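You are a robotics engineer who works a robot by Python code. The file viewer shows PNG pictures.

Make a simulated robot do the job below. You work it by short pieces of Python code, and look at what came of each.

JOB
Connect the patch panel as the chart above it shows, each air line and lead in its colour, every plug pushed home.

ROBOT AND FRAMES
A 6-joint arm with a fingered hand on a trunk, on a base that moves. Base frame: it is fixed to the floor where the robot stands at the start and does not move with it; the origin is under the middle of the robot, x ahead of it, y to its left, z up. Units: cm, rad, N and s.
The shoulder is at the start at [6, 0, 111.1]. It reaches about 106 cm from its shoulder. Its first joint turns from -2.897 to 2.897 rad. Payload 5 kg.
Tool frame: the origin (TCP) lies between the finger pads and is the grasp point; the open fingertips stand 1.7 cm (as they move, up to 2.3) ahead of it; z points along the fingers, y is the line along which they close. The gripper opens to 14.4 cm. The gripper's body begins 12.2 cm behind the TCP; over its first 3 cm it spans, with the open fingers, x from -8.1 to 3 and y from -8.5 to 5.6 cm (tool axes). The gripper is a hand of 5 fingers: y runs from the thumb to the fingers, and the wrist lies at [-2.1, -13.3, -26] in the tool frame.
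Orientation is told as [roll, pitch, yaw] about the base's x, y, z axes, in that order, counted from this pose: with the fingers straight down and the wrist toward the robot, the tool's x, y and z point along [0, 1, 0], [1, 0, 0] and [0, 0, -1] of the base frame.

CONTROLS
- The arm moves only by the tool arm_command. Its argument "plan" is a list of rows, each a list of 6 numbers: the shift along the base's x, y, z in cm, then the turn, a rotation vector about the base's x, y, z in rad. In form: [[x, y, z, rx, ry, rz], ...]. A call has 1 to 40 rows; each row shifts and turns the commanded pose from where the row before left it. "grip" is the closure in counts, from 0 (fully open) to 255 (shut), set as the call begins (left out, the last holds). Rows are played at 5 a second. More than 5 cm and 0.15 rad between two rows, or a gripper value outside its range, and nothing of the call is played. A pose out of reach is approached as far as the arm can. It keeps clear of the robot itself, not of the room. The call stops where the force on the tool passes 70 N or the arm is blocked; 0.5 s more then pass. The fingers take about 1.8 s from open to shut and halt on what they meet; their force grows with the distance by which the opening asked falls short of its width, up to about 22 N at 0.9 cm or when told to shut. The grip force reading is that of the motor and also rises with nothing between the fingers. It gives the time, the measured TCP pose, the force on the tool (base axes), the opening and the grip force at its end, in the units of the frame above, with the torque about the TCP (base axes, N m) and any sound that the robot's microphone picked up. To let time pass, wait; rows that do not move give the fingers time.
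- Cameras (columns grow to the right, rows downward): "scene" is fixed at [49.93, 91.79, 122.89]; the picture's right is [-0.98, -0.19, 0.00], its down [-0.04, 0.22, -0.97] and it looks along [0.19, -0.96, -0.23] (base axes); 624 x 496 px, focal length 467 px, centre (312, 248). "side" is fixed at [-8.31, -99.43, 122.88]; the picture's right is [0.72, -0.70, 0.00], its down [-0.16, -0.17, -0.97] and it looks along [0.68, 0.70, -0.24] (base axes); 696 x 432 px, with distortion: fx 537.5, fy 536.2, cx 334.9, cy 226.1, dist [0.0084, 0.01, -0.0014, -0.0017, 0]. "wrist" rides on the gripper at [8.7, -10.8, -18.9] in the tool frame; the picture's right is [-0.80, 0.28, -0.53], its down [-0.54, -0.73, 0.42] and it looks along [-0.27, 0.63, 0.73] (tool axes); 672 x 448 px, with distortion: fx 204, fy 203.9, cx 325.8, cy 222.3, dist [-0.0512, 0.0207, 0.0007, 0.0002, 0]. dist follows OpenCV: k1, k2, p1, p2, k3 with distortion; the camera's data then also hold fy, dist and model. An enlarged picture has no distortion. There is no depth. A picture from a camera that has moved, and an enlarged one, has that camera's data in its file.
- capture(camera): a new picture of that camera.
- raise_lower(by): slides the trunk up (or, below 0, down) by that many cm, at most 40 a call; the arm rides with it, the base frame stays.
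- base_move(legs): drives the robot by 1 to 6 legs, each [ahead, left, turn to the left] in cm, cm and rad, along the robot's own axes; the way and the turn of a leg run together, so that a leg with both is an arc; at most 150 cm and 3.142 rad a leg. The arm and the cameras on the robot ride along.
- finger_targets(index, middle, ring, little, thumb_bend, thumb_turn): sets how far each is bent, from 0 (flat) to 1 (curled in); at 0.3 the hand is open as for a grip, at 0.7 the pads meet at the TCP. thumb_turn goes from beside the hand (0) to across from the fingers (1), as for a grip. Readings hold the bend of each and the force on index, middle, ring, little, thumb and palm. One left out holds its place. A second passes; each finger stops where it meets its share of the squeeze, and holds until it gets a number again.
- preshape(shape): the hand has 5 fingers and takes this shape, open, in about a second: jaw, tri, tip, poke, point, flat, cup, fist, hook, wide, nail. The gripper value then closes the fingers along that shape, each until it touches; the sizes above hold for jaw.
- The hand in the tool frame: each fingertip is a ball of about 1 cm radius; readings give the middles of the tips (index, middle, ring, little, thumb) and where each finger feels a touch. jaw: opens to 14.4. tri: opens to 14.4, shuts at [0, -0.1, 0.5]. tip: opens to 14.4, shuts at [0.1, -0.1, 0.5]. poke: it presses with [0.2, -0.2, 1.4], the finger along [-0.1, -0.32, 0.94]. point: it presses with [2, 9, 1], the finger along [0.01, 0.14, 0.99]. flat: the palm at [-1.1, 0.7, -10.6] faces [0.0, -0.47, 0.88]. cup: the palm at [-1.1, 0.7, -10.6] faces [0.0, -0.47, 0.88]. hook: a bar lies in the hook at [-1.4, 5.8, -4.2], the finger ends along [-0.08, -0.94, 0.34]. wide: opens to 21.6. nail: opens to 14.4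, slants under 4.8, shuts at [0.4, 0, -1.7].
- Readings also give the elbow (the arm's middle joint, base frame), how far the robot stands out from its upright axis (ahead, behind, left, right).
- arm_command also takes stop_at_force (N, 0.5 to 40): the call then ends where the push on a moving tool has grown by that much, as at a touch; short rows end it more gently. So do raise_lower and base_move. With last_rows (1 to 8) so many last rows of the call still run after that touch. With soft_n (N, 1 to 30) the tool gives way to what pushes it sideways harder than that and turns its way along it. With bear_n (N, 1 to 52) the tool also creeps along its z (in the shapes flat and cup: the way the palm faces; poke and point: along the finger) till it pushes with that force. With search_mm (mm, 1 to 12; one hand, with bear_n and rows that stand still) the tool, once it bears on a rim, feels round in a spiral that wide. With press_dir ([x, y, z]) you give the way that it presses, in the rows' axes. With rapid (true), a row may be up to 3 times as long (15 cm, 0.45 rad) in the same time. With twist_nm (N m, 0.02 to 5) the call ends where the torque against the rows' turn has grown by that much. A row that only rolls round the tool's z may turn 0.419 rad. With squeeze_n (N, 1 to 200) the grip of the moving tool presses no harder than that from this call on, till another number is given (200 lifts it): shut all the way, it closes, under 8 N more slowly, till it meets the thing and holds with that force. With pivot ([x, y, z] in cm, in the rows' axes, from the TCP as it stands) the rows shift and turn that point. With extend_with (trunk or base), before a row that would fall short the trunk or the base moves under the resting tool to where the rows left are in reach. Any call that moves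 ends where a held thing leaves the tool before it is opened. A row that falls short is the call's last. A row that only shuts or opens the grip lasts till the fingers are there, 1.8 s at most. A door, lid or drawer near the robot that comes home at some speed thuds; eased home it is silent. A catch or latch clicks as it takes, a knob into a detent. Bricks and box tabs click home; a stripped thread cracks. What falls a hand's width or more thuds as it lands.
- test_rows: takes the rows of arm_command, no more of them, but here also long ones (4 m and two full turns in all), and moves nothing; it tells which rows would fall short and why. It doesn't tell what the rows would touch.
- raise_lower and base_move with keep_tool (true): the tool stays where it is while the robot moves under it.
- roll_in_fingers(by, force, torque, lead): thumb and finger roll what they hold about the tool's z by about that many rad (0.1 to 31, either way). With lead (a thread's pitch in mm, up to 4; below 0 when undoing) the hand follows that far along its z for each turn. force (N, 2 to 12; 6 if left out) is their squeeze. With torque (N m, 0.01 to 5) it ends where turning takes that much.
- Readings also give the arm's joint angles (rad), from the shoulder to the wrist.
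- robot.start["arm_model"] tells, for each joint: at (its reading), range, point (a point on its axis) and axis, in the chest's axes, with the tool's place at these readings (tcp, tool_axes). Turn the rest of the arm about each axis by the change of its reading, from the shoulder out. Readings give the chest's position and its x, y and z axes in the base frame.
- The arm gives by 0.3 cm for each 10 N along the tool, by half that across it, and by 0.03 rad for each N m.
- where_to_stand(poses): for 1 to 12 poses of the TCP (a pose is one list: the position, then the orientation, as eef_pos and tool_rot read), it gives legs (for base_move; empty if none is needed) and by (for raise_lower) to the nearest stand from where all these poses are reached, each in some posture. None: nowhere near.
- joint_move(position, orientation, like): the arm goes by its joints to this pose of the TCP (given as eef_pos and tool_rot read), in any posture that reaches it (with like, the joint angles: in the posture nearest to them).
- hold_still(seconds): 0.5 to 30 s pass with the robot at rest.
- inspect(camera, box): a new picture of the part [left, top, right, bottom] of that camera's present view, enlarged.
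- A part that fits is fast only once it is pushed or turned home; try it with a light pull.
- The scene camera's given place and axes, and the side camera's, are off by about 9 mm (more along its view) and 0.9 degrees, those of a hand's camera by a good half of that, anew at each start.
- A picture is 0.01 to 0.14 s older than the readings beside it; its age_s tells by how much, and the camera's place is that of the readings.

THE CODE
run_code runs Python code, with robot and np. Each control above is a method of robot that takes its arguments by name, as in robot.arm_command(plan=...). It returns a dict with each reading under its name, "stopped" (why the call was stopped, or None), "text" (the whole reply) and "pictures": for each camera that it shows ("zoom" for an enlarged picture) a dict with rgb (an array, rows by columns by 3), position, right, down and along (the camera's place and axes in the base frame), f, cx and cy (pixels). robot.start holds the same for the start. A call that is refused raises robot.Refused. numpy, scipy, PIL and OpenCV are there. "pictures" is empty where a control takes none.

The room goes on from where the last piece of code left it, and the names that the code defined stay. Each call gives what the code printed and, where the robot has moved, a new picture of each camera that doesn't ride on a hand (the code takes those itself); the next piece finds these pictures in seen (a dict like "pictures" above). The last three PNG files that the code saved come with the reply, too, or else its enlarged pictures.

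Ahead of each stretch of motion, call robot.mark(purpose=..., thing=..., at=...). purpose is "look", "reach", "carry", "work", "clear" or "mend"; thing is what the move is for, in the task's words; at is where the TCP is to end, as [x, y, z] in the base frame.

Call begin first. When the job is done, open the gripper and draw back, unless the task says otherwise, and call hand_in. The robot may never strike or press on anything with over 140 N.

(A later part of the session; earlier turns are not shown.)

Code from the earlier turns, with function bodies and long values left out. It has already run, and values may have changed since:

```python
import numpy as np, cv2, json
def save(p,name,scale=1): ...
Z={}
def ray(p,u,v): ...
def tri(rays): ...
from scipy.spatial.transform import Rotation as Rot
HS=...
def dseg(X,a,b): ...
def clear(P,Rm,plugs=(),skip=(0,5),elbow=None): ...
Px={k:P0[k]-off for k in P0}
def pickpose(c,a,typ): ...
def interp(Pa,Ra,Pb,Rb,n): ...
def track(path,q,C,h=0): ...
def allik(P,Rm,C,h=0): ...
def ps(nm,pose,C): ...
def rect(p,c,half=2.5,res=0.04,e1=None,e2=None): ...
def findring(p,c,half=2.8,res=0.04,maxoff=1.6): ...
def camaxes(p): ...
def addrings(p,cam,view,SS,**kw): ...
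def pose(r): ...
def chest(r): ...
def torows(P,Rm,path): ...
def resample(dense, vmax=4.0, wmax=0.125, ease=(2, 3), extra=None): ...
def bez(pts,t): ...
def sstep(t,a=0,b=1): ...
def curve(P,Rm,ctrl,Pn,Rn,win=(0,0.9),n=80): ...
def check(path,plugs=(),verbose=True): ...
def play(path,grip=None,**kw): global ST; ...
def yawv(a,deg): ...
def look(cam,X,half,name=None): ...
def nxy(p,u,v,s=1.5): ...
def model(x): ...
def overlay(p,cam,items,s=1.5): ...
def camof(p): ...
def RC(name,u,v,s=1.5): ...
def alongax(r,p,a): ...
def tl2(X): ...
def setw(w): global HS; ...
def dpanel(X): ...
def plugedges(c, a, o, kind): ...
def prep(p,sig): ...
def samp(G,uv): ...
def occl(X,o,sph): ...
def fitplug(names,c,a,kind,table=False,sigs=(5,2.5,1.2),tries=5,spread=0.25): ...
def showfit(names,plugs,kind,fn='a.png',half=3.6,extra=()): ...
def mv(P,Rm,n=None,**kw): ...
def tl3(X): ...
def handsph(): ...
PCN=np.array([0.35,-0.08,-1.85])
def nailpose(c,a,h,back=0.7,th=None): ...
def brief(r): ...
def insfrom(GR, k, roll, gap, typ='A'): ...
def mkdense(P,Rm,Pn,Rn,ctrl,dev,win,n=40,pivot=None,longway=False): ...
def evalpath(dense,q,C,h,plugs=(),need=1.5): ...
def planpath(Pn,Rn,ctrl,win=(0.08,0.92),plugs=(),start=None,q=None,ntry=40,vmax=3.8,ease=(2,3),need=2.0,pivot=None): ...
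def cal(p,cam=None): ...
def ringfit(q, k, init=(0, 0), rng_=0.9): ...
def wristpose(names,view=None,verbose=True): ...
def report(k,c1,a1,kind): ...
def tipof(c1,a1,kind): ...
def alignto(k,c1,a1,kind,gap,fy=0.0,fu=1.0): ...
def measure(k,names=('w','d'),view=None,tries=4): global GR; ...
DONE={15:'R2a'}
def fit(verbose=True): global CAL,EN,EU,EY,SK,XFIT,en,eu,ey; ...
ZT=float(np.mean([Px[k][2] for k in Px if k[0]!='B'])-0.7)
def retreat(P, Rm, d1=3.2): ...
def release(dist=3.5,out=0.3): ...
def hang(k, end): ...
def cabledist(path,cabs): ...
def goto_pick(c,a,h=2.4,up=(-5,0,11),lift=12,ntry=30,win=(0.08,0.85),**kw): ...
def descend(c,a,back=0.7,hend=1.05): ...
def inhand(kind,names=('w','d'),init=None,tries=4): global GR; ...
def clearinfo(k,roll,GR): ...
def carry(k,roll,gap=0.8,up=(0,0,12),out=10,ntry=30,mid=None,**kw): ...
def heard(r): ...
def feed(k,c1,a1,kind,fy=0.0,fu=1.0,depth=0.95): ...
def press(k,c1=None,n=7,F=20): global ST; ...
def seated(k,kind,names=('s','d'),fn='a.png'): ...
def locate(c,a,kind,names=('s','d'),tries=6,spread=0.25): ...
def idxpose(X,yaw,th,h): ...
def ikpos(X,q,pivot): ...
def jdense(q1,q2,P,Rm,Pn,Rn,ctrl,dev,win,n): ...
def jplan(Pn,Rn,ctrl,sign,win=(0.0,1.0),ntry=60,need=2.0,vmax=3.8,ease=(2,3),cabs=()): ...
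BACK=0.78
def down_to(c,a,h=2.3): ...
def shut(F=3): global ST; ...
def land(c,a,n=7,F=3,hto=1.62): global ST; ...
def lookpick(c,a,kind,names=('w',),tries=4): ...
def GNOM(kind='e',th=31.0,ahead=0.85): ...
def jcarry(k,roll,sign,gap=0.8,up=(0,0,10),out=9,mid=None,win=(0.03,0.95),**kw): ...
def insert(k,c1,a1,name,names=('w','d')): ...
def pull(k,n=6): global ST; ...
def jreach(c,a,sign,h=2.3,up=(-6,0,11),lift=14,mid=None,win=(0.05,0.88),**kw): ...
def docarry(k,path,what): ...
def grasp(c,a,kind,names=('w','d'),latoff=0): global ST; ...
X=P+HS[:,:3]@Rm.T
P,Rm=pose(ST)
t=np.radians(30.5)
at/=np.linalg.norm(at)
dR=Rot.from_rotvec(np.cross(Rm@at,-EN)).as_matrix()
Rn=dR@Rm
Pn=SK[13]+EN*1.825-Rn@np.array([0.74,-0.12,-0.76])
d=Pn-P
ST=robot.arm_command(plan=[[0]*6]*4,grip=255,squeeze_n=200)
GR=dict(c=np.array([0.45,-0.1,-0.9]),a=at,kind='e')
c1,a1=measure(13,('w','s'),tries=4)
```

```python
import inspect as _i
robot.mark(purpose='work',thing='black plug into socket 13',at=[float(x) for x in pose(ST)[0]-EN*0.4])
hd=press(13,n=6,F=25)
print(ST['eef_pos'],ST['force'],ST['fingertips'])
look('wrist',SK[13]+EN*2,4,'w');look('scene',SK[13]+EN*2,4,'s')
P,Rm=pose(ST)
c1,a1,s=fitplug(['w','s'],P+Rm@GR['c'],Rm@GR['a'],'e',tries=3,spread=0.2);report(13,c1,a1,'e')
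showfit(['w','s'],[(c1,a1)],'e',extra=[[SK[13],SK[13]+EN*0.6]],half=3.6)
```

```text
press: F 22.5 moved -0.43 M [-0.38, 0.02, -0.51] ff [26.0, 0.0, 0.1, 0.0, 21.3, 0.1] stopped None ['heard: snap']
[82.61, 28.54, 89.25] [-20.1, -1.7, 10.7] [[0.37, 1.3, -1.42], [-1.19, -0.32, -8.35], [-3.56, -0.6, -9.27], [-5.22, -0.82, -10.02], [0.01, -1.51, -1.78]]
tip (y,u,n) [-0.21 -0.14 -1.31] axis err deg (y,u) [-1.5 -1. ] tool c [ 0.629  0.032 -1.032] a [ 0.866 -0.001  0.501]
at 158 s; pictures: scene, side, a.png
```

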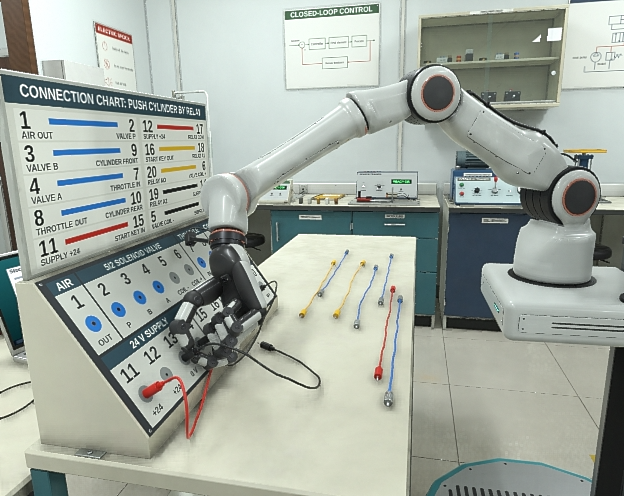

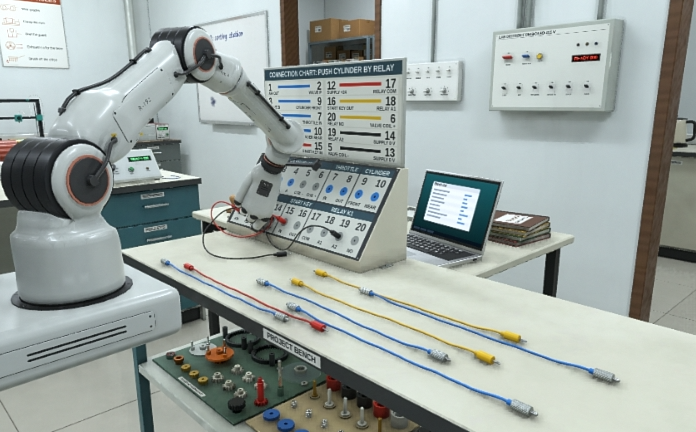

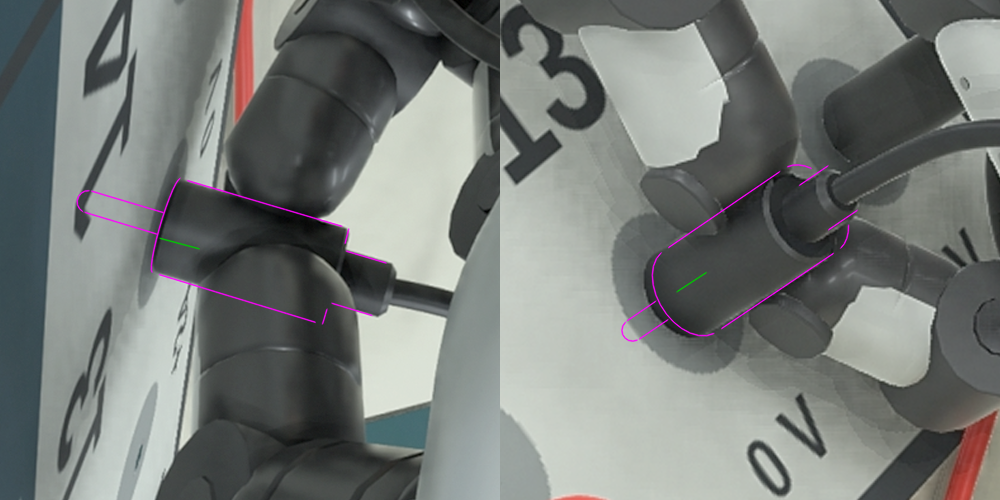

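```python
pull(13);
print(ST['force'])
```

```text
pull: F -4.6 moved 0.41 []
[5.7, 0.0, 0.1]
at 160 s; pictures: scene, side
```

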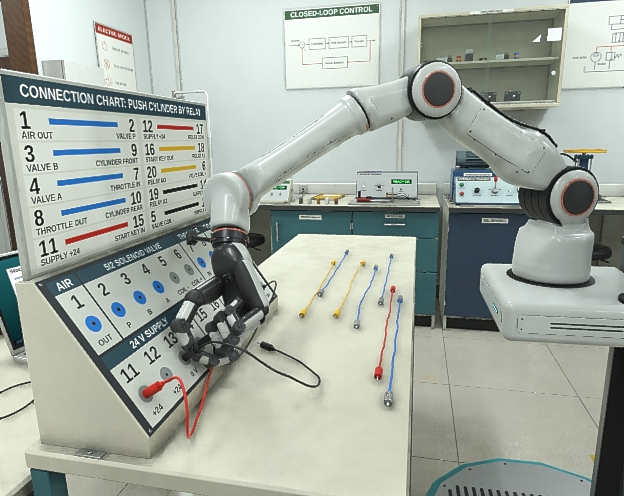

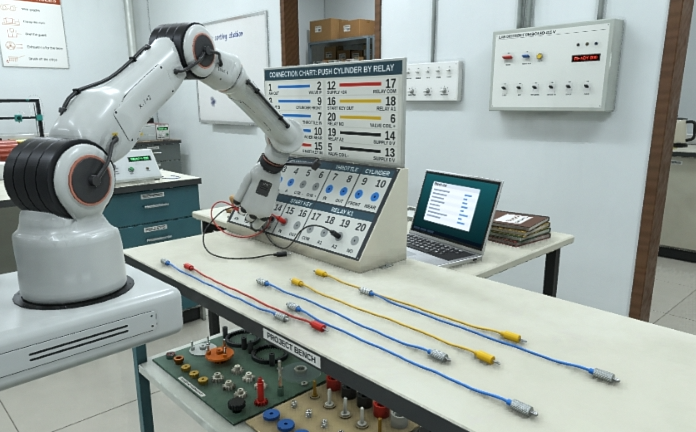

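```python
release(); DONE[13]='K2b'; seated(13,'e',('w','s'))
print(ST['force'],ST['eef_pos'],ST['joint angles'])
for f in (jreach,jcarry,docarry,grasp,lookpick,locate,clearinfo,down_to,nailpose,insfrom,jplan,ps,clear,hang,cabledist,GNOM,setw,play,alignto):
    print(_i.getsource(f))
```

```text
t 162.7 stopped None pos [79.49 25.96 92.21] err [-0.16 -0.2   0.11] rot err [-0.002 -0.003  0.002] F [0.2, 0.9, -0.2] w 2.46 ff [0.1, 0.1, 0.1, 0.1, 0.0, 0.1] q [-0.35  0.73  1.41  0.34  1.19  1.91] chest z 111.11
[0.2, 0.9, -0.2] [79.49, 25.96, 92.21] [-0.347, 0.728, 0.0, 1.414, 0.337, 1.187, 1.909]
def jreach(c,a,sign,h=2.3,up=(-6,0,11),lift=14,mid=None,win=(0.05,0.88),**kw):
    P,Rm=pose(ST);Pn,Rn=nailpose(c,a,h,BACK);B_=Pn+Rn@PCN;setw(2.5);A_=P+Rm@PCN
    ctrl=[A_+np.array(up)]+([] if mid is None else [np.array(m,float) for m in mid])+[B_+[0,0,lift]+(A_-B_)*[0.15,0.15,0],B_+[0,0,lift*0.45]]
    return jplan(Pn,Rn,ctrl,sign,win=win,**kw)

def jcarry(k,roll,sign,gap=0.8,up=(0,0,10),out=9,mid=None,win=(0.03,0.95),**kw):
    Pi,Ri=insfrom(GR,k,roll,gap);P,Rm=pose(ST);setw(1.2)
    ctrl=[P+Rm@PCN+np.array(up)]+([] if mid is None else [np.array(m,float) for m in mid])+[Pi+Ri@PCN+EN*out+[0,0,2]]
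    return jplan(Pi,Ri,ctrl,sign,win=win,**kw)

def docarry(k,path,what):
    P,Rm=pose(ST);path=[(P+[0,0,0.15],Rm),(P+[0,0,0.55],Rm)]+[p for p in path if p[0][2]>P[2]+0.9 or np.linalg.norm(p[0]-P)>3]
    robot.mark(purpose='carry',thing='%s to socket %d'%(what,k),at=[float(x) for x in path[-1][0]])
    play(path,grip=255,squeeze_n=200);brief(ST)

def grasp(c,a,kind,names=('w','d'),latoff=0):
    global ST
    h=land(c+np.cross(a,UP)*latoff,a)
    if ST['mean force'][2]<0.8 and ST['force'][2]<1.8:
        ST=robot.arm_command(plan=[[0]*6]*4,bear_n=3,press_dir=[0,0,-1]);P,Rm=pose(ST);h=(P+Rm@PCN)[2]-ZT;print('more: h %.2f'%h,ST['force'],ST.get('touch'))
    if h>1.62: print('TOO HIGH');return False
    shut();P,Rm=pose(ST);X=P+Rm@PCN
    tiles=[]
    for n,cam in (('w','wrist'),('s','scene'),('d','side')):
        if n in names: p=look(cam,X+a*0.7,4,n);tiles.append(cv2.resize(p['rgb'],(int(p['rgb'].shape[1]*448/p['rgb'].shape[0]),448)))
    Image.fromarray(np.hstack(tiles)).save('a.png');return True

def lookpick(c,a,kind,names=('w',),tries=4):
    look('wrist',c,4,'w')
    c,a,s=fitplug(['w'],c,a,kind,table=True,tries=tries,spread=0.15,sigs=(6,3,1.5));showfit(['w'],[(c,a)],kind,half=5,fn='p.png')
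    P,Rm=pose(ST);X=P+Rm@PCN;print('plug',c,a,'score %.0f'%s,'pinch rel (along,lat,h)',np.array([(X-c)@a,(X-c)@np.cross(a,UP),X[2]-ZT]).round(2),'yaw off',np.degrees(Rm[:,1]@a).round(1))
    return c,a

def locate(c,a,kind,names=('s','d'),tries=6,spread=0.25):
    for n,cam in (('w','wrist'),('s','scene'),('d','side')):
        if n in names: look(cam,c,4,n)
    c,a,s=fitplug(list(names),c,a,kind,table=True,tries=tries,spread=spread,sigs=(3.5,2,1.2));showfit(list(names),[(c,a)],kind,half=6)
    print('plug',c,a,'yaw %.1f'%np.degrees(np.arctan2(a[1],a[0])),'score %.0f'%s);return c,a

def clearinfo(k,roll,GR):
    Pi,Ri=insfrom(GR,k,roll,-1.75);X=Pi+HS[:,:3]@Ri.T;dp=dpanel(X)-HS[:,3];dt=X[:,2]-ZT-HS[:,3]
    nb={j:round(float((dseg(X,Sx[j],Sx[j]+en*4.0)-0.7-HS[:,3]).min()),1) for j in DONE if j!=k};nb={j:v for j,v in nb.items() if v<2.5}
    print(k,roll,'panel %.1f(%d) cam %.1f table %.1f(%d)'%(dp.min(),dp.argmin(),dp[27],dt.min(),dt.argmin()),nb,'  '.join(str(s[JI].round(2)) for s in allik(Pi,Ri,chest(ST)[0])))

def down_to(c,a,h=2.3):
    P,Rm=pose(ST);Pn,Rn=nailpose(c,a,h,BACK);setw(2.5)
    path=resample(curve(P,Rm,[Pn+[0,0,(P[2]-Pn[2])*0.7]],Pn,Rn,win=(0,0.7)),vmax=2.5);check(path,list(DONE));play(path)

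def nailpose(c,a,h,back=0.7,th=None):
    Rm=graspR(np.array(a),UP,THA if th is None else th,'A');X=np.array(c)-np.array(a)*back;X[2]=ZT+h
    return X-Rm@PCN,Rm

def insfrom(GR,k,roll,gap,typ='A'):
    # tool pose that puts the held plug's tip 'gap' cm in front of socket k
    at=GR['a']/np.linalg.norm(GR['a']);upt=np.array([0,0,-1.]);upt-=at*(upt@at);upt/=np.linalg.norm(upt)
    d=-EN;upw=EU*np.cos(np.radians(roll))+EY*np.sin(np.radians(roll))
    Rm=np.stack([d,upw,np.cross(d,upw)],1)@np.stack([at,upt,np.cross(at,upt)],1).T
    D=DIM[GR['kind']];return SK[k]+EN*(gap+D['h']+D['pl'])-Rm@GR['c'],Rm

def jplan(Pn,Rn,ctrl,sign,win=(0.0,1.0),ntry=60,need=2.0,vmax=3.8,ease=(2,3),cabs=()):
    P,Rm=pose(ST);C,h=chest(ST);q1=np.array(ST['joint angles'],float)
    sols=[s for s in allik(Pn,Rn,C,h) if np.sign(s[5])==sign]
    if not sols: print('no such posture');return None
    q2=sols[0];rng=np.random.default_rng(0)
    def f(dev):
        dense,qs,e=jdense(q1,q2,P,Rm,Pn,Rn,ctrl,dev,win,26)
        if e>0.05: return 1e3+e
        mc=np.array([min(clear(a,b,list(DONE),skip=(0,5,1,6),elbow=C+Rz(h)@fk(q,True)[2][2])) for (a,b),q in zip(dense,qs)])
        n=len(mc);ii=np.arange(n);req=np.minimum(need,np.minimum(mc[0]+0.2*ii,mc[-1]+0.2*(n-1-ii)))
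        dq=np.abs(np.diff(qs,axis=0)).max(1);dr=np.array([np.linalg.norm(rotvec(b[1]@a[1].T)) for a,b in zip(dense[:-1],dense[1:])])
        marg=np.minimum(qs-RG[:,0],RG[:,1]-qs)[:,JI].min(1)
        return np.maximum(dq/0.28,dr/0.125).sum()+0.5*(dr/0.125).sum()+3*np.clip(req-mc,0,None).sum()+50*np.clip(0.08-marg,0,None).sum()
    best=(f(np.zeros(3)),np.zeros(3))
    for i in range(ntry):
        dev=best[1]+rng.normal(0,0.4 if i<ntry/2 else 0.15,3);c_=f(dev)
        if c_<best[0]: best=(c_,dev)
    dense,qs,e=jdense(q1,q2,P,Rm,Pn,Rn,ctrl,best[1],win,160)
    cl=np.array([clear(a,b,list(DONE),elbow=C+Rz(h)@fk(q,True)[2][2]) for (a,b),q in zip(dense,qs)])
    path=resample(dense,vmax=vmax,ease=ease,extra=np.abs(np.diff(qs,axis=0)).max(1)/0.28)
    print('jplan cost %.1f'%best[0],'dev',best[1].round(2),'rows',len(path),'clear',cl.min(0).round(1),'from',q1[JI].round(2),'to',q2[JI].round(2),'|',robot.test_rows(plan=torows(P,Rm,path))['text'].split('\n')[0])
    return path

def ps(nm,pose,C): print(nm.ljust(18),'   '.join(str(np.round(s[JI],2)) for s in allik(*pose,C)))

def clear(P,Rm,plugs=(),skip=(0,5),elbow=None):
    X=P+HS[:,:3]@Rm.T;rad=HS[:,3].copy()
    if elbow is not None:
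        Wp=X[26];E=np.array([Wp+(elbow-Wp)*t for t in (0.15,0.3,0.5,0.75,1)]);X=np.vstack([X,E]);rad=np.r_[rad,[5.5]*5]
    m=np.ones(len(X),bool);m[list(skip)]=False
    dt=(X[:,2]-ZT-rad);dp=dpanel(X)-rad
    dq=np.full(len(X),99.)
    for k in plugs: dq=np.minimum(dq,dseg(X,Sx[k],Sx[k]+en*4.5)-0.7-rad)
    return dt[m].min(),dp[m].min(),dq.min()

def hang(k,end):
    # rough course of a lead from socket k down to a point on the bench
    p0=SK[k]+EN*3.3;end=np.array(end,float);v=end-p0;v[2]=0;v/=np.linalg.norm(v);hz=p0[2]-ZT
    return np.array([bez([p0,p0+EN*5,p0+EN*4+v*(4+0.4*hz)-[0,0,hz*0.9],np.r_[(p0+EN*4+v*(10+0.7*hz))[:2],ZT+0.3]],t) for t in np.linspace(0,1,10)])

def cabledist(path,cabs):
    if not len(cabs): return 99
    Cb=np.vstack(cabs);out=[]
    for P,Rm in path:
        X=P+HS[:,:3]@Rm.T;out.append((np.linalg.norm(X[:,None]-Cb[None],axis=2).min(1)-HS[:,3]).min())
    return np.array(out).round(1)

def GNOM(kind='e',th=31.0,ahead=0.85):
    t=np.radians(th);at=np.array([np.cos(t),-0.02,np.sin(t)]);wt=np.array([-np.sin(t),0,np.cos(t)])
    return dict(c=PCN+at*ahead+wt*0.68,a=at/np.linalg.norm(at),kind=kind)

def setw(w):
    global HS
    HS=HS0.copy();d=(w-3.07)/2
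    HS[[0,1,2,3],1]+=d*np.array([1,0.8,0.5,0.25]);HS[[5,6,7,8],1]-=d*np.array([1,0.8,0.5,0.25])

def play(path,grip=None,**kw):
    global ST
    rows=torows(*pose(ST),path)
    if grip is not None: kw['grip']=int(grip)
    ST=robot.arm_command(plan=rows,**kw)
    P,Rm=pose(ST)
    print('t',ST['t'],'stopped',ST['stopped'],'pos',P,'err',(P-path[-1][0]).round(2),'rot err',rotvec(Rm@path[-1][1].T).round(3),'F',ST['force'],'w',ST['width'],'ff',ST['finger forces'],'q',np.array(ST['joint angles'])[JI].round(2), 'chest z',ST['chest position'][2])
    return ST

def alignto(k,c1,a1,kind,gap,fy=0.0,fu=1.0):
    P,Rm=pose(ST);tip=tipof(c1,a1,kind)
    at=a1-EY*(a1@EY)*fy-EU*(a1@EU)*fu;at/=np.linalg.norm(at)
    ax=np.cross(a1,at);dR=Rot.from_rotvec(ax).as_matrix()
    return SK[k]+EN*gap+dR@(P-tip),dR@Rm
at 163 s; pictures: scene, side, a.png
```

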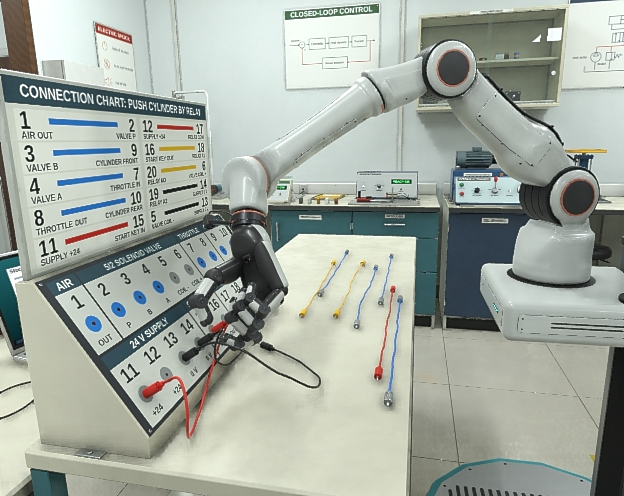

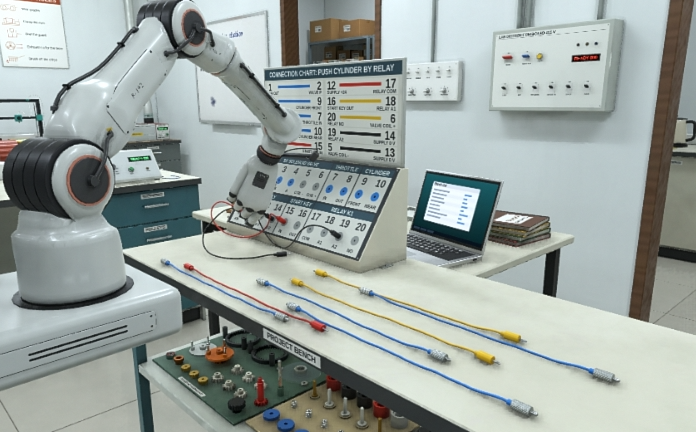

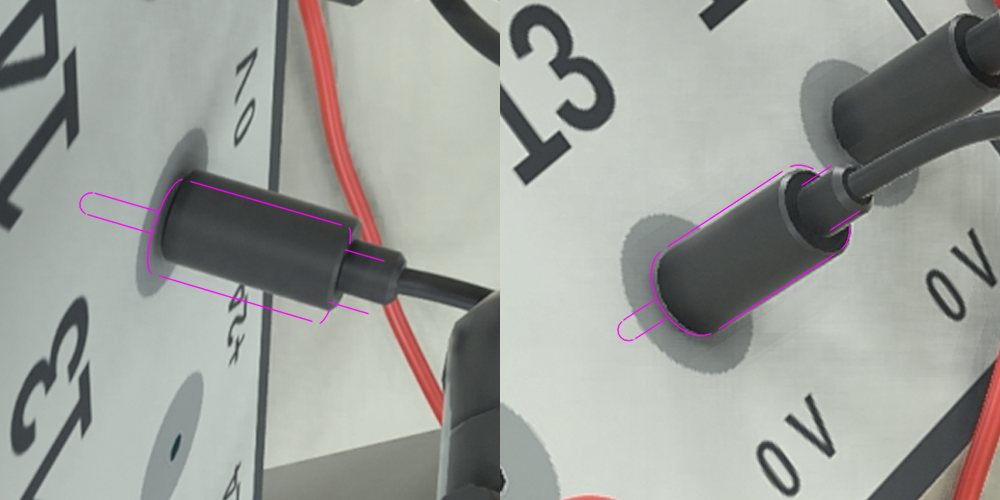

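```python
P,Rm=pose(ST)
p1=robot.inspect(camera='scene',box=[130,220,350,460])['pictures']['zoom'];save(p1,'b.png',1.3)
p2=robot.inspect(camera='side',box=[180,150,400,300])['pictures']['zoom'];save(p2,'c.png',1.3)
print(Px.keys() if hasattr(Px,'keys') else Px)
print(Px['Y1a'] if hasattr(Px,'keys') else '')
```

```text
dict_keys(['B1a', 'B1b', 'B2a', 'B2b', 'B3a', 'B3b', 'B4a', 'B4b', 'K1a', 'K1b', 'K2a', 'K2b', 'R1a', 'R1b', 'R2a', 'R2b', 'Y1a', 'Y1b', 'Y2a', 'Y2b'])
[ 64.431 -11.32   82.7  ]
at 163 s; pictures: b.png, c.png
```

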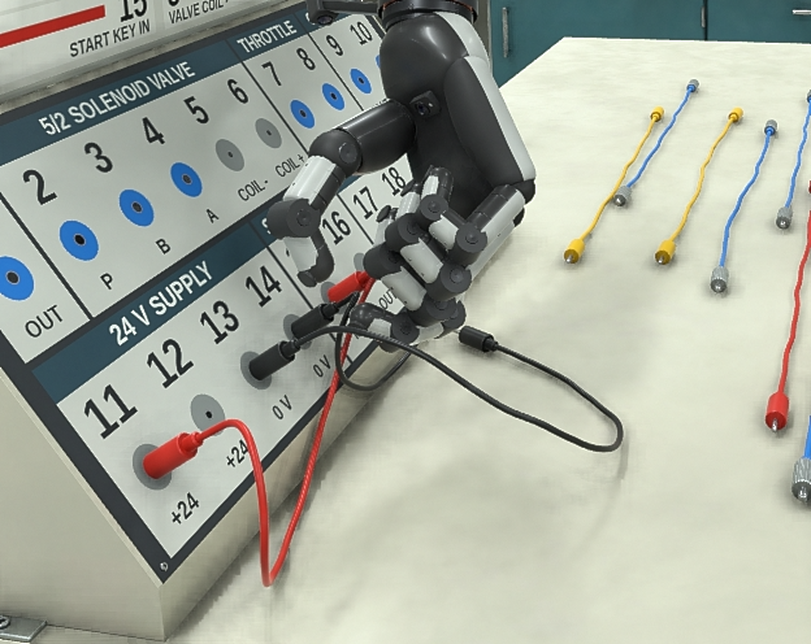

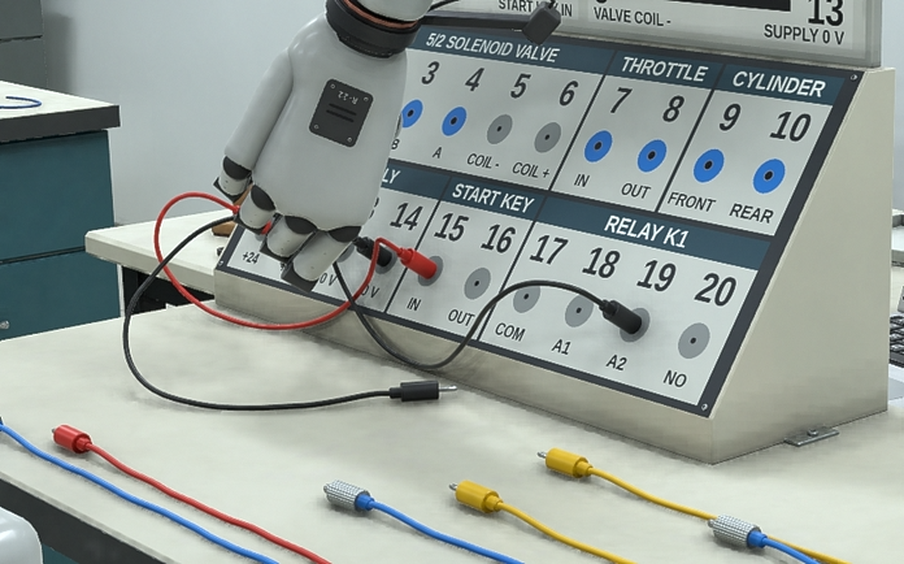

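```python
c,a=locate(Px['Y1a'],np.array([0,1.,0]),'e',('s','d'))
GR=GNOM('e',ahead=0.8);setw(1.2)
for k,rolls in ((18,(75,90,60,-75,-90)),(16,(75,-75,-90)),(17,(75,-75)),(20,(75,90,-75)),(12,(-75,-90))):
    for r in rolls: clearinfo(k,r,GR)
ps('pick Y1a',nailpose(c,a,1.3,BACK),chest(ST)[0])
```

```text
plug [ 64.428 -11.448  82.695] [0.05  0.999 0.   ] yaw 87.1 score 94
18 75 panel 0.5(1) cam 1.2 table 2.2(27) {} [-0.64  1.11  1.43 -2.28  2.09  1.45]  [-0.64  1.11  1.43  2.29 -2.09 -0.27]
18 90 panel 0.5(1) cam 4.4 table -2.7(27) {} [-0.64  1.15  1.54 -2.56  2.2   1.39]  [-0.64  1.15  1.54  2.13 -2.2  -0.2 ]
18 60 panel 0.5(1) cam 1.1 table 3.7(6) {14: -0.7, 13: 0.8} [-0.62  1.07  1.33 -2.03  2.01  1.48]  [-0.62  1.07  1.33  2.45 -2.01 -0.32]
18 -75 panel 0.5(1) cam 2.0 table 3.2(2) {19: 1.6} [0.06 0.74 1.48 0.21 1.35 1.5 ]  [ 0.06  0.74  1.48 -2.17 -1.35 -0.88]
18 -90 panel 0.5(1) cam 4.8 table 2.2(2) {19: 1.8} [0.14 0.75 1.59 0.49 1.33 1.38]  [ 0.14  0.75  1.58 -1.9  -1.33 -1.02]
16 75 panel 0.5(1) cam 1.2 table 2.2(27) {15: 1.5, 14: 0.9} [-0.77  1.28  1.05 -2.3   2.24  1.16]  [-0.77  1.28  1.05  2.44 -2.24 -0.38]
16 -75 panel 0.5(1) cam 1.2 table 3.2(2) {} [-0.12  0.76  1.45  0.29  1.26  1.68]  [-0.12  0.76  1.45 -2.15 -1.26 -0.77]
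16 -90 panel 0.5(1) cam 1.2 table 2.2(2) {} [-0.05  0.75  1.59  0.62  1.19  1.52]  [-0.05  0.75  1.59 -1.86 -1.19 -0.97]
17 75 panel 0.5(1) cam 1.2 table 2.2(27) {15: 0.9} [-0.71  1.18  1.26 -2.28  2.16  1.32]  [-0.71  1.18  1.26  2.37 -2.16 -0.32]
17 -75 panel 0.5(1) cam 1.2 table 3.2(2) {19: 1.0} [-0.03  0.74  1.48  0.26  1.3   1.59]  [-0.03  0.74  1.48 -2.16 -1.3  -0.83]
20 75 panel 0.5(1) cam 1.2 table 2.2(27) {19: 1.5} [-0.47  1.    1.68 -2.35  1.98  1.66]  [-0.47  1.    1.68  2.1  -1.98 -0.18]
20 90 panel 0.5(1) cam 4.4 table -2.7(27) {19: 1.8} [-0.46  1.07  1.76 -2.67  2.16  1.57]  [-0.46  1.07  1.76  1.97 -2.16 -0.07]
20 -75 panel 0.6(1) cam 12.0 table 3.2(2) {} [0.24 0.78 1.42 0.1  1.47 1.34]  [ 0.24  0.78  1.42 -2.19 -1.47 -0.94]
12 -75 panel 0.5(1) cam 1.1 table 3.2(2) {14: 1.0, 13: 1.6} [-0.44  0.96  1.1   0.3   1.21  2.05]  [-0.44  0.96  1.1  -2.18 -1.21 -0.42]
12 -90 panel 0.5(1) cam 1.1 table 2.2(2) {14: 0.4, 13: 1.8} [-0.4   0.89  1.33  0.73  1.    1.88]  [-0.4   0.89  1.33 -1.88 -1.   -0.72]
pick Y1a           [ 0.41  0.48  2.38  1.69  0.81 -2.18]   [ 0.41  0.48  2.38 -1.03 -0.81  1.39]
at 163 s; pictures: a.png
```

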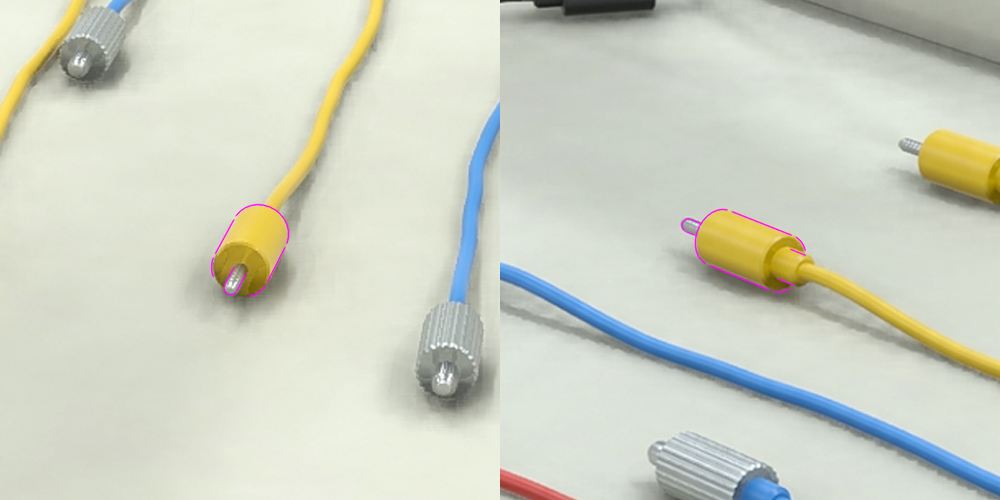

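```python
path=jreach(c,a,-1,up=(-7,-5,9),lift=12)
for P_,R_ in path[::2]: print((P_+R_@PCN).round(1),R_[:,2].round(2))
```

```text
jplan cost 30.1 dev [-0.53 -0.41  0.11] rows 25 clear [1.4 5.  1.2] from [-0.35  0.73  1.41  0.34  1.19  1.91] to [ 0.41  0.45  2.38 -1.06 -0.8   1.42] | every row is in reach
[78.4 23.6 94. ] [ 0.31  0.82 -0.48]
[76.6 21.3 95.7] [ 0.31  0.8  -0.52]
[75.4 19.2 96.5] [ 0.3   0.77 -0.57]
[74.3 17.1 97. ] [ 0.28  0.74 -0.62]
[73.3 14.9 97.3] [ 0.26  0.71 -0.66]
[72.4 12.6 97.3] [ 0.24  0.68 -0.7 ]
[71.5 10.1 97.2] [ 0.21  0.64 -0.73]
[70.5  7.3 96.9] [ 0.18  0.61 -0.77]
[69.4  3.9 96.2] [ 0.15  0.58 -0.8 ]
[68.  -0.5 95. ] [ 0.1   0.54 -0.84]
[66.1 -6.7 92.1] [ 0.06  0.51 -0.86]
[ 64.6 -11.5  87.4] [ 0.06  0.51 -0.86]
[ 64.4 -12.2  84.3] [ 0.03  0.53 -0.85]
at 163 s; pictures: scene, side
```

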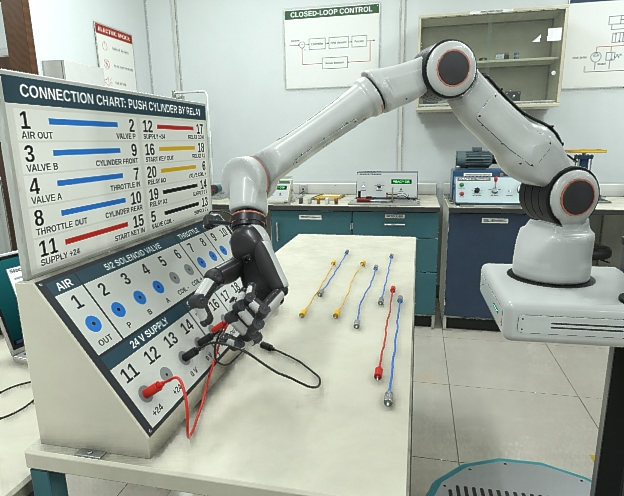

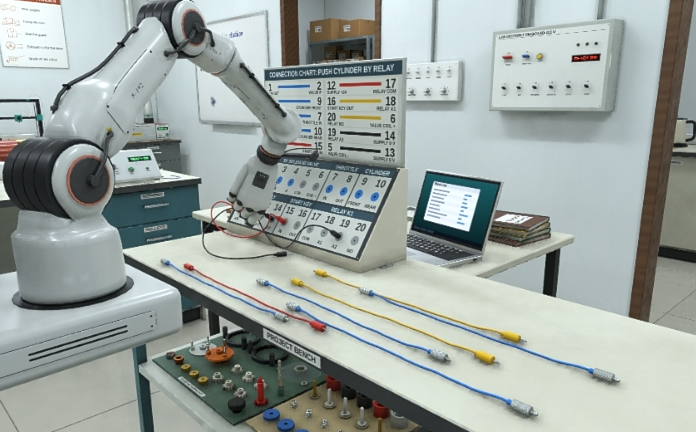

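```python
path=jreach(c,a,-1,up=(-10,-5,13),lift=15)
C19=hang(19,(74,8,ZT));C15=hang(15,(76,28,ZT))
print(cabledist(path,[C19]))
robot.mark(purpose='reach',thing='yellow lead plug',at=[float(x) for x in path[-1][0]])
play(path,grip=217)
c,a=lookpick(c,a,'e')
```

```text
jplan cost 31.2 dev [-0.62  0.09  0.34] rows 24 clear [1.4 5.  1.2] from [-0.35  0.73  1.41  0.34  1.19  1.91] to [ 0.41  0.45  2.38 -1.06 -0.8   1.42] | would fall short: row 18, 19, 20 (row 18: the arm can't take that pose from this posture; short by 0.6 cm and 0.035 rad; another posture of the arm reaches the last pose; with extend_with the robot looks for a place from which the rows are in reach)
[12.1 12.4 12.1 12.1 12.2 12.  11.8 11.5 11.1 10.9 10.5 10.3  9.9  9.2  8.7  8.   7.5  7.1  7.1  7.7  8.7  9.5 10.3 10.7]
t 168.7 stopped None pos [ 64.37 -11.28  82.84] err [-0.13  0.27  0.3 ] rot err [0.004 0.005 0.002] F [0.1, 0.6, -0.2] w 2.24 ff [0.0, 0.0, 0.1, 0.0, 0.0, 0.1] q [ 0.39  0.44  2.39 -1.06 -0.79  1.44] chest z 111.16
plug [ 64.355 -11.492  82.695] [0.081 0.997 0.   ] score 38 pinch rel (along,lat,h) [-0.48 -0.05  2.6 ] yaw off 1.9
at 169 s; pictures: scene, side, p.png
```

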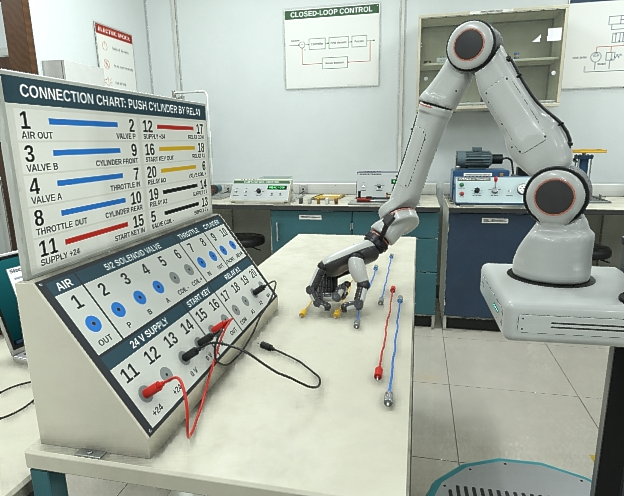

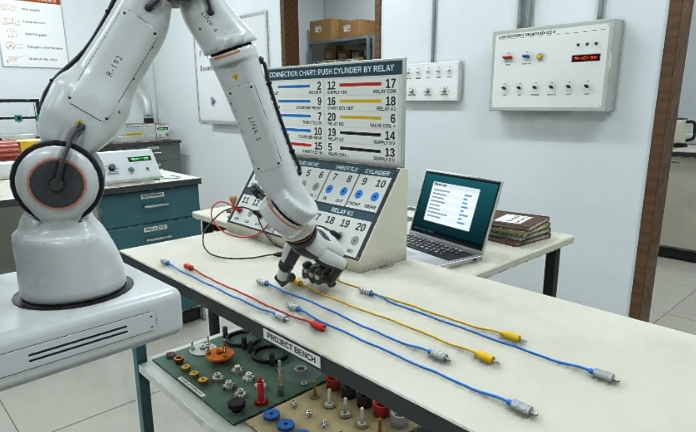

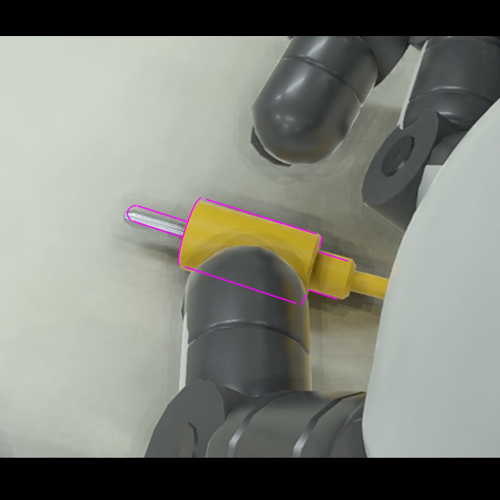

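```python
Pn,Rn=nailpose(c,a,1.3,BACK);setw(2.5);X=Pn+HS[:,:3]@Rn.T
for nm in ('Y2a','B3a','B4a'):
    d=dseg(X,Px[nm]-[0,2.2,0],Px[nm]+[0,2.4,0])-0.72-HS[:,3];print(nm,d.min().round(2),d.argmin())
robot.mark(purpose='reach',thing='yellow lead plug',at=[float(x) for x in Pn])
grasp(c,a,'e',('w','s'))
```

```text
Y2a 1.72 1
B3a 2.52 6
B4a 4.22 15
landed h 1.22 along -0.79 lat 0.02 F [-0.6, -1.0, 4.3] [0.03, -0.12, 1.24] ff [0.5, 0.1, 0.1, 0.0, 4.0, 0.1] touch [[-0.34, 1.49, -0.66], None, None, None, [-0.41, -2.43, -0.71]]
{'t': 171.7, 'stopped': None, 'eef_pos': [64.47, -11.47, 81.52], 'force': [-0.8, -0.5, 2.5], 'mean force': [-0.65, -0.17, 2.41], 'width': 0.89, 'grip_force': 4.9, 'finger forces': [2.8, 0.0, 0.0, 0.0, 4.6, 0.1], 'touch': [[0.33, 0.56, -1.23], None, None, None, [-0.02, -1.17, -1.2]]} tips [0.44, 1.32, -1.57] [0.4, -1.64, -1.84] []
at 172 s; pictures: scene, side, a.png
```

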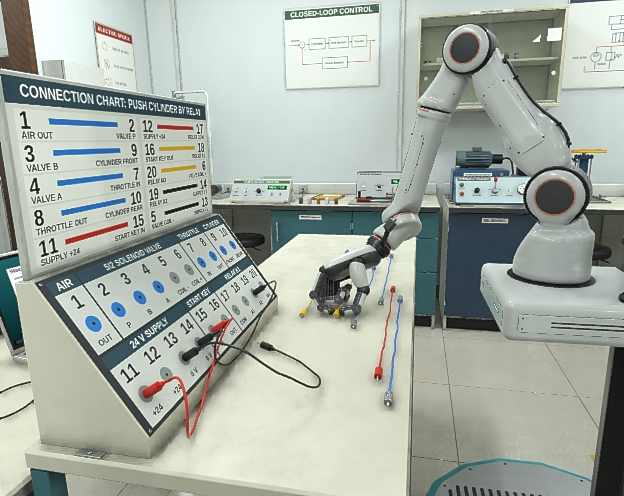

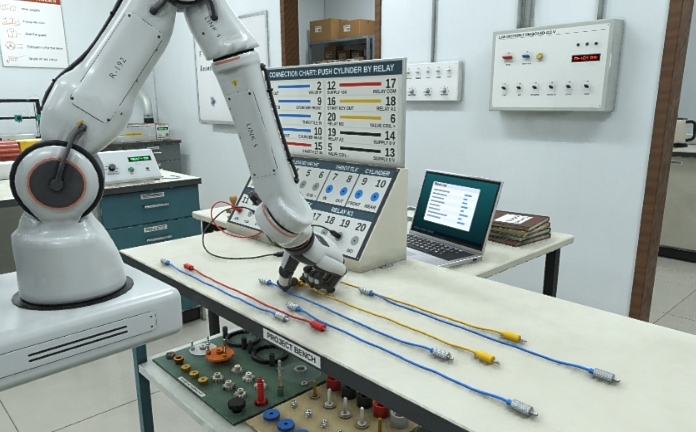

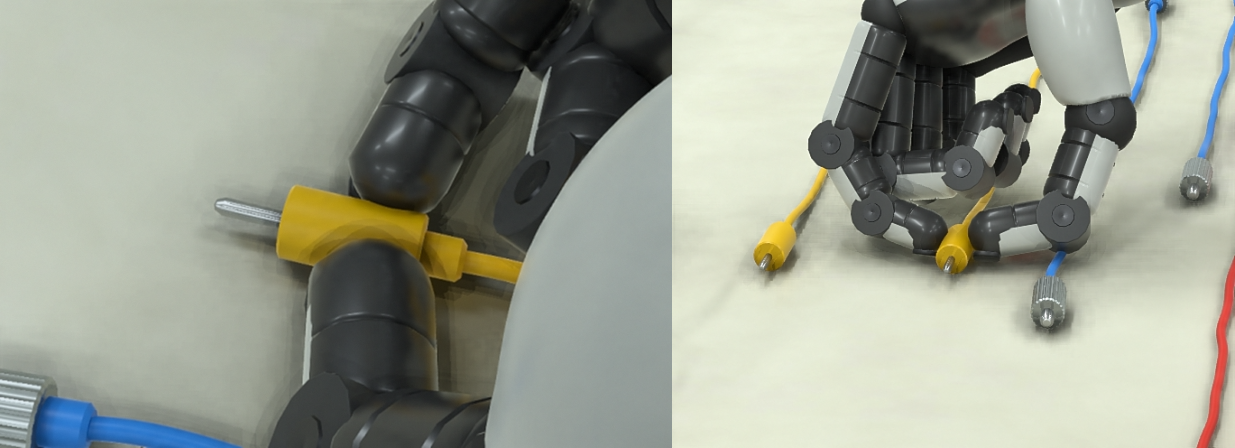

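```python
p3=robot.inspect(camera='scene',box=[170,260,320,400])['pictures']['zoom'];save(p3,'b.png',1.5)
print(p3['rgb'].shape,p2['rgb'].shape)
```

```text
(496, 624, 3) (434, 696, 3)
at 172 s; pictures: b.png
```

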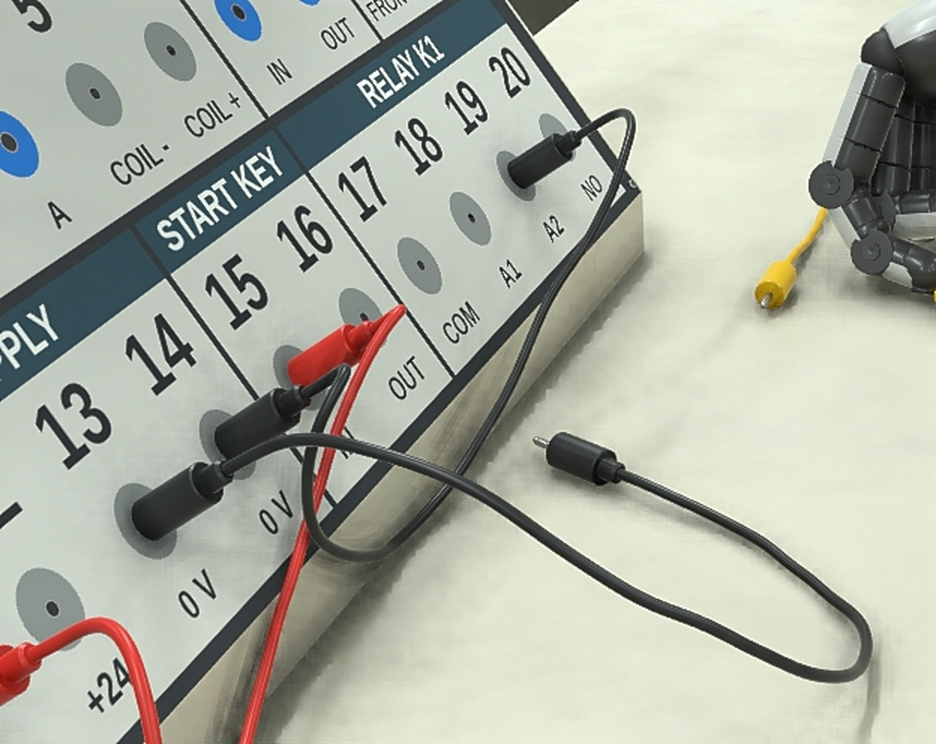

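```python
def trace(pa,la,sa,pb,lb,sb,ca,cb):
    qa=cal(pa,ca);qb=cal(pb,cb);lb=np.array(lb,float)/sb;out=[]
    dense=np.vstack([np.linspace(u,v,25) for u,v in zip(lb[:-1],lb[1:])]);RB=[ray(qb,*w) for w in dense];j0=0
    for u in np.array(la,float)/sa:
        r=ray(qa,*u);e=[tri([r,rb]) for rb in RB[j0:]];d=np.array([x[1][0] for x in e])
        loc=[j for j in range(len(d)) if (j==0 or d[j]<=d[j-1]) and (j==len(d)-1 or d[j]<=d[j+1]) and d[j]<d.min()+0.12]
        j=loc[0];out.append(e[j][0]);j0+=j
    return np.array(out)
def pc(X): d=np.array(X)-SK[19];return np.array([X[1],d@EU,d@EN]).round(1)
L=trace(p2,[(605,303),(575,288),(545,283),(515,289),(490,305),(472,330),(455,355),(420,368),(390,352),(360,315),(340,270)],1.3,p3,[(578,135),(605,118),(622,112),(632,122),(624,165),(600,225),(555,285),(525,355),(490,430),(450,485),(405,540),(370,557),(325,545),(308,500),(312,450),(335,390),(345,370)],1.5,'side','scene')
for X in L: print(X.round(1),pc(X))
C19=L
for r in (75,-75,-90):
    for k in (18,17,16):
        Pi,Ri=insfrom(GR,k,r,-1.3);X=Pi+HS[:,:3]@Ri.T;Cd=np.vstack([np.linspace(u,v,6) for u,v in zip(L[:-1],L[1:])])
        d=np.linalg.norm(X[:,None]-Cd[None],axis=2).min(1)-HS[:,3]-0.18;print(r,k,[(i,round(float(d[i]),1)) for i in np.argsort(d)[:4]])
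print(HS.round(1))
```

```text
[79.2 -7.1 91.1] [-7.1 -0.2  4.3]
[78.4 -5.1 91.9] [-5.1 -0.   5.4]
[77.  -3.8 92.3] [-3.8 -0.6  6.8]
[76.5 -1.3 91.5] [-1.3 -1.5  6.9]
[76.7  1.4 90. ] [ 1.4 -2.7  5.9]
[78.1  5.1 87.3] [ 5.1 -4.1  3.3]
[78.9  8.1 84.8] [ 8.1 -5.8  1.2]
[80.3 13.8 82.4] [13.8 -7.  -1.1]
[79.8 16.6 83.2] [16.6 -6.8 -0.1]
[80.6 21.2 85.1] [21.2 -4.9  0.4]
[80.3 23.2 88.3] [23.2 -2.4  2.5]
75 18 [(np.int64(7), 0.3), (np.int64(27), 0.7), (np.int64(6), 1.1), (np.int64(13), 1.8)]
75 17 [(np.int64(6), -0.5), (np.int64(5), 1.7), (np.int64(7), 3.4), (np.int64(28), 3.9)]
75 16 [(np.int64(6), 2.1), (np.int64(8), 3.0), (np.int64(9), 3.2), (np.int64(7), 3.3)]
-75 18 [(np.int64(14), -0.7), (np.int64(13), 0.3), (np.int64(12), 0.4), (np.int64(11), 0.6)]
-75 17 [(np.int64(10), -0.8), (np.int64(4), 0.3), (np.int64(1), 0.7), (np.int64(20), 0.8)]
-75 16 [(np.int64(4), -1.4), (np.int64(3), -0.7), (np.int64(2), -0.2), (np.int64(1), 0.5)]
-90 18 [(np.int64(14), -0.5), (np.int64(13), -0.1), (np.int64(11), 0.5), (np.int64(12), 0.6)]
-90 17 [(np.int64(10), -0.4), (np.int64(22), -0.2), (np.int64(1), 0.1), (np.int64(11), 1.1)]
-90 16 [(np.int64(22), -0.6), (np.int64(4), 0.4), (np.int64(2), 0.8), (np.int64(1), 0.8)]
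[[  0.4   2.2  -1.7   0.9]
 [  0.5   4.6  -2.2   1.2]
 [  0.7   6.5  -5.1   1.2]
 [  0.9   5.7  -8.    1.3]
 [  1.2   4.7 -11.3   1.5]
 [  0.3  -2.3  -2.    1. ]
 [  0.2  -5.4  -2.5   1.4]
 [  0.3  -6.2  -7.3   1.6]
 [  0.3  -4.9 -10.    2.2]
 [  0.3  -4.7 -13.    2.2]
 [ -1.4   4.2  -4.7   1.2]
 [ -1.4   0.7  -4.5   1.2]
 [ -3.8   3.4  -5.2   1.2]
 [ -3.6   0.   -5.6   1.2]
 [ -3.7   1.8  -5.3   1.1]
 [ -6.5   1.9  -6.7   1.2]
 [ -5.8  -1.   -7.4   1.2]
 [ -6.5   2.2  -9.    1.2]
 [ -6.6   2.5 -11.4   1.5]
 [ -3.8   4.  -11.    1.5]
 [ -1.3   4.8 -11.3   1.5]
 [ -5.5  -1.  -13.5   2.6]
 [  0.6   0.  -14.    2.6]
 [ -2.2  -4.5 -16.5   4.2]
 [ -2.1  -7.5 -19.    4.6]
 [ -2.1 -10.3 -22.    5.3]
 [ -2.1 -13.3 -26.    6.8]
 [  9.3 -11.6 -20.8   2.2]
 [  5.   -9.3 -19.5   1.2]]
at 172 s; pictures: none, as the robot has not moved
```

```python
def dens(L,n=6): return np.vstack([np.linspace(u,v,n) for u,v in zip(L[:-1],L[1:])])
C19d=dens(C19)
GR=GNOM('e',ahead=0.8)
path=jcarry(18,78,+1,up=(0,0,12),out=10)
print(cabledist(path,[C19d]))
for P_,R_ in path[::3]: print((P_+R_@PCN).round(1),R_[:,2].round(2),(R_@GR['a']).round(2))
```

```text
jplan cost 22.5 dev [ 0.07 -0.04  0.37] rows 18 clear [0.4 3.1 3.9] from [ 0.39  0.47  2.4  -0.96 -0.8   1.35] to [-0.66  1.06  1.53 -2.32  2.13  1.45] | every row is in reach
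[10.4  9.4  8.5  7.9  7.4  6.4  5.7  5.   4.6  4.3  4.2  3.9  3.5  2.7  1.4  0.3  0.1  0.2]
[ 64.4 -12.1  84.8] [ 0.06  0.51 -0.86] [ 0.07  1.   -0.  ]
[66.1 -9.4 91.7] [ 0.03  0.26 -0.97] [ 0.22  0.94 -0.27]
[68.5 -6.3 94.5] [ 0.09 -0.08 -0.99] [ 0.35  0.76 -0.55]
[70.9 -3.8 95.3] [ 0.19 -0.41 -0.89] [ 0.46  0.52 -0.72]
[73.7 -1.6 95.1] [ 0.28 -0.68 -0.68] [ 0.6   0.24 -0.76]
[77.7  0.1 93. ] [ 0.3  -0.84 -0.46] [ 0.78  0.01 -0.62]
at 172 s; pictures: scene, side
```

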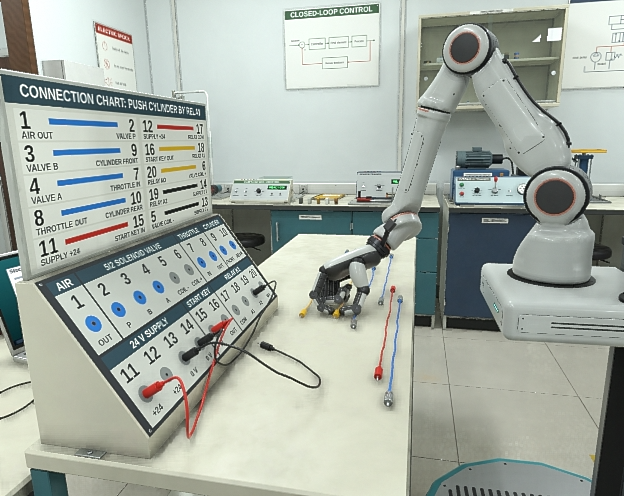

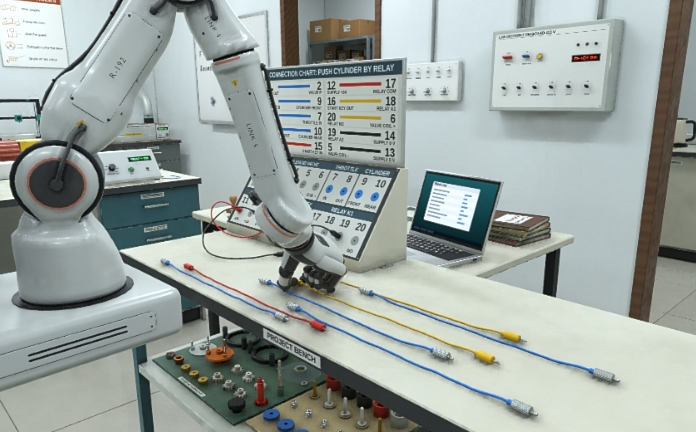

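```python
path=jcarry(18,75,+1,up=(0,0,13),out=10)
print(cabledist(path,[C19d]))
docarry(18,path,'yellow lead plug')
c1,a1=measure(18,('w','d'))
```

```text
jplan cost 22.0 dev [-0.03  0.32  0.37] rows 18 clear [0.4 3.1 2.8] from [ 0.39  0.47  2.4  -0.96 -0.8   1.35] to [-0.66  1.05  1.51 -2.27  2.11  1.46] | every row is in reach
[10.4  9.6  8.9  8.5  8.3  8.2  7.5  7.   6.4  6.   5.6  5.2  4.6  3.9  2.3  0.6 -0.1 -0. ]
t 176.3 stopped None pos [80.04 -1.54 90.71] err [ 0.1  -0.06  0.03] rot err [ 0.001 -0.001  0.   ] F [-0.1, -0.5, -0.5] w 0.35 ff [14.7, 0.0, 0.1, 0.1, 14.4, 0.0] q [-0.66  1.04  1.52 -2.27  2.1   1.47] chest z 111.1
{'t': 176.3, 'stopped': None, 'eef_pos': [80.04, -1.54, 90.71], 'force': [-0.1, -0.5, -0.5], 'mean force': None, 'width': 0.35, 'grip_force': 10.4, 'finger forces': [14.7, 0.0, 0.1, 0.1, 14.4, 0.0], 'touch': [[0.31, 0.48, -1.19], None, None, None, [0.31, -0.75, -1.19]]} tips [0.47, 1.09, -1.6] [0.32, -1.5, -1.7] []
wrist rings [17, 18, 19, 20, 8, 9, 10, 16, 17, 18, 19, 20] corr [-0.078 -0.031  0.028 -0.002  0.002 -0.001] res 0.02903157803824641
tip (y,u,n) [ 0.11 -0.08  0.56] axis err deg (y,u) [ 3.4 -3.2] tool c [ 0.842 -0.125 -0.757] a [ 0.874 -0.091  0.477]
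at 177 s; pictures: scene, side, a.png
```

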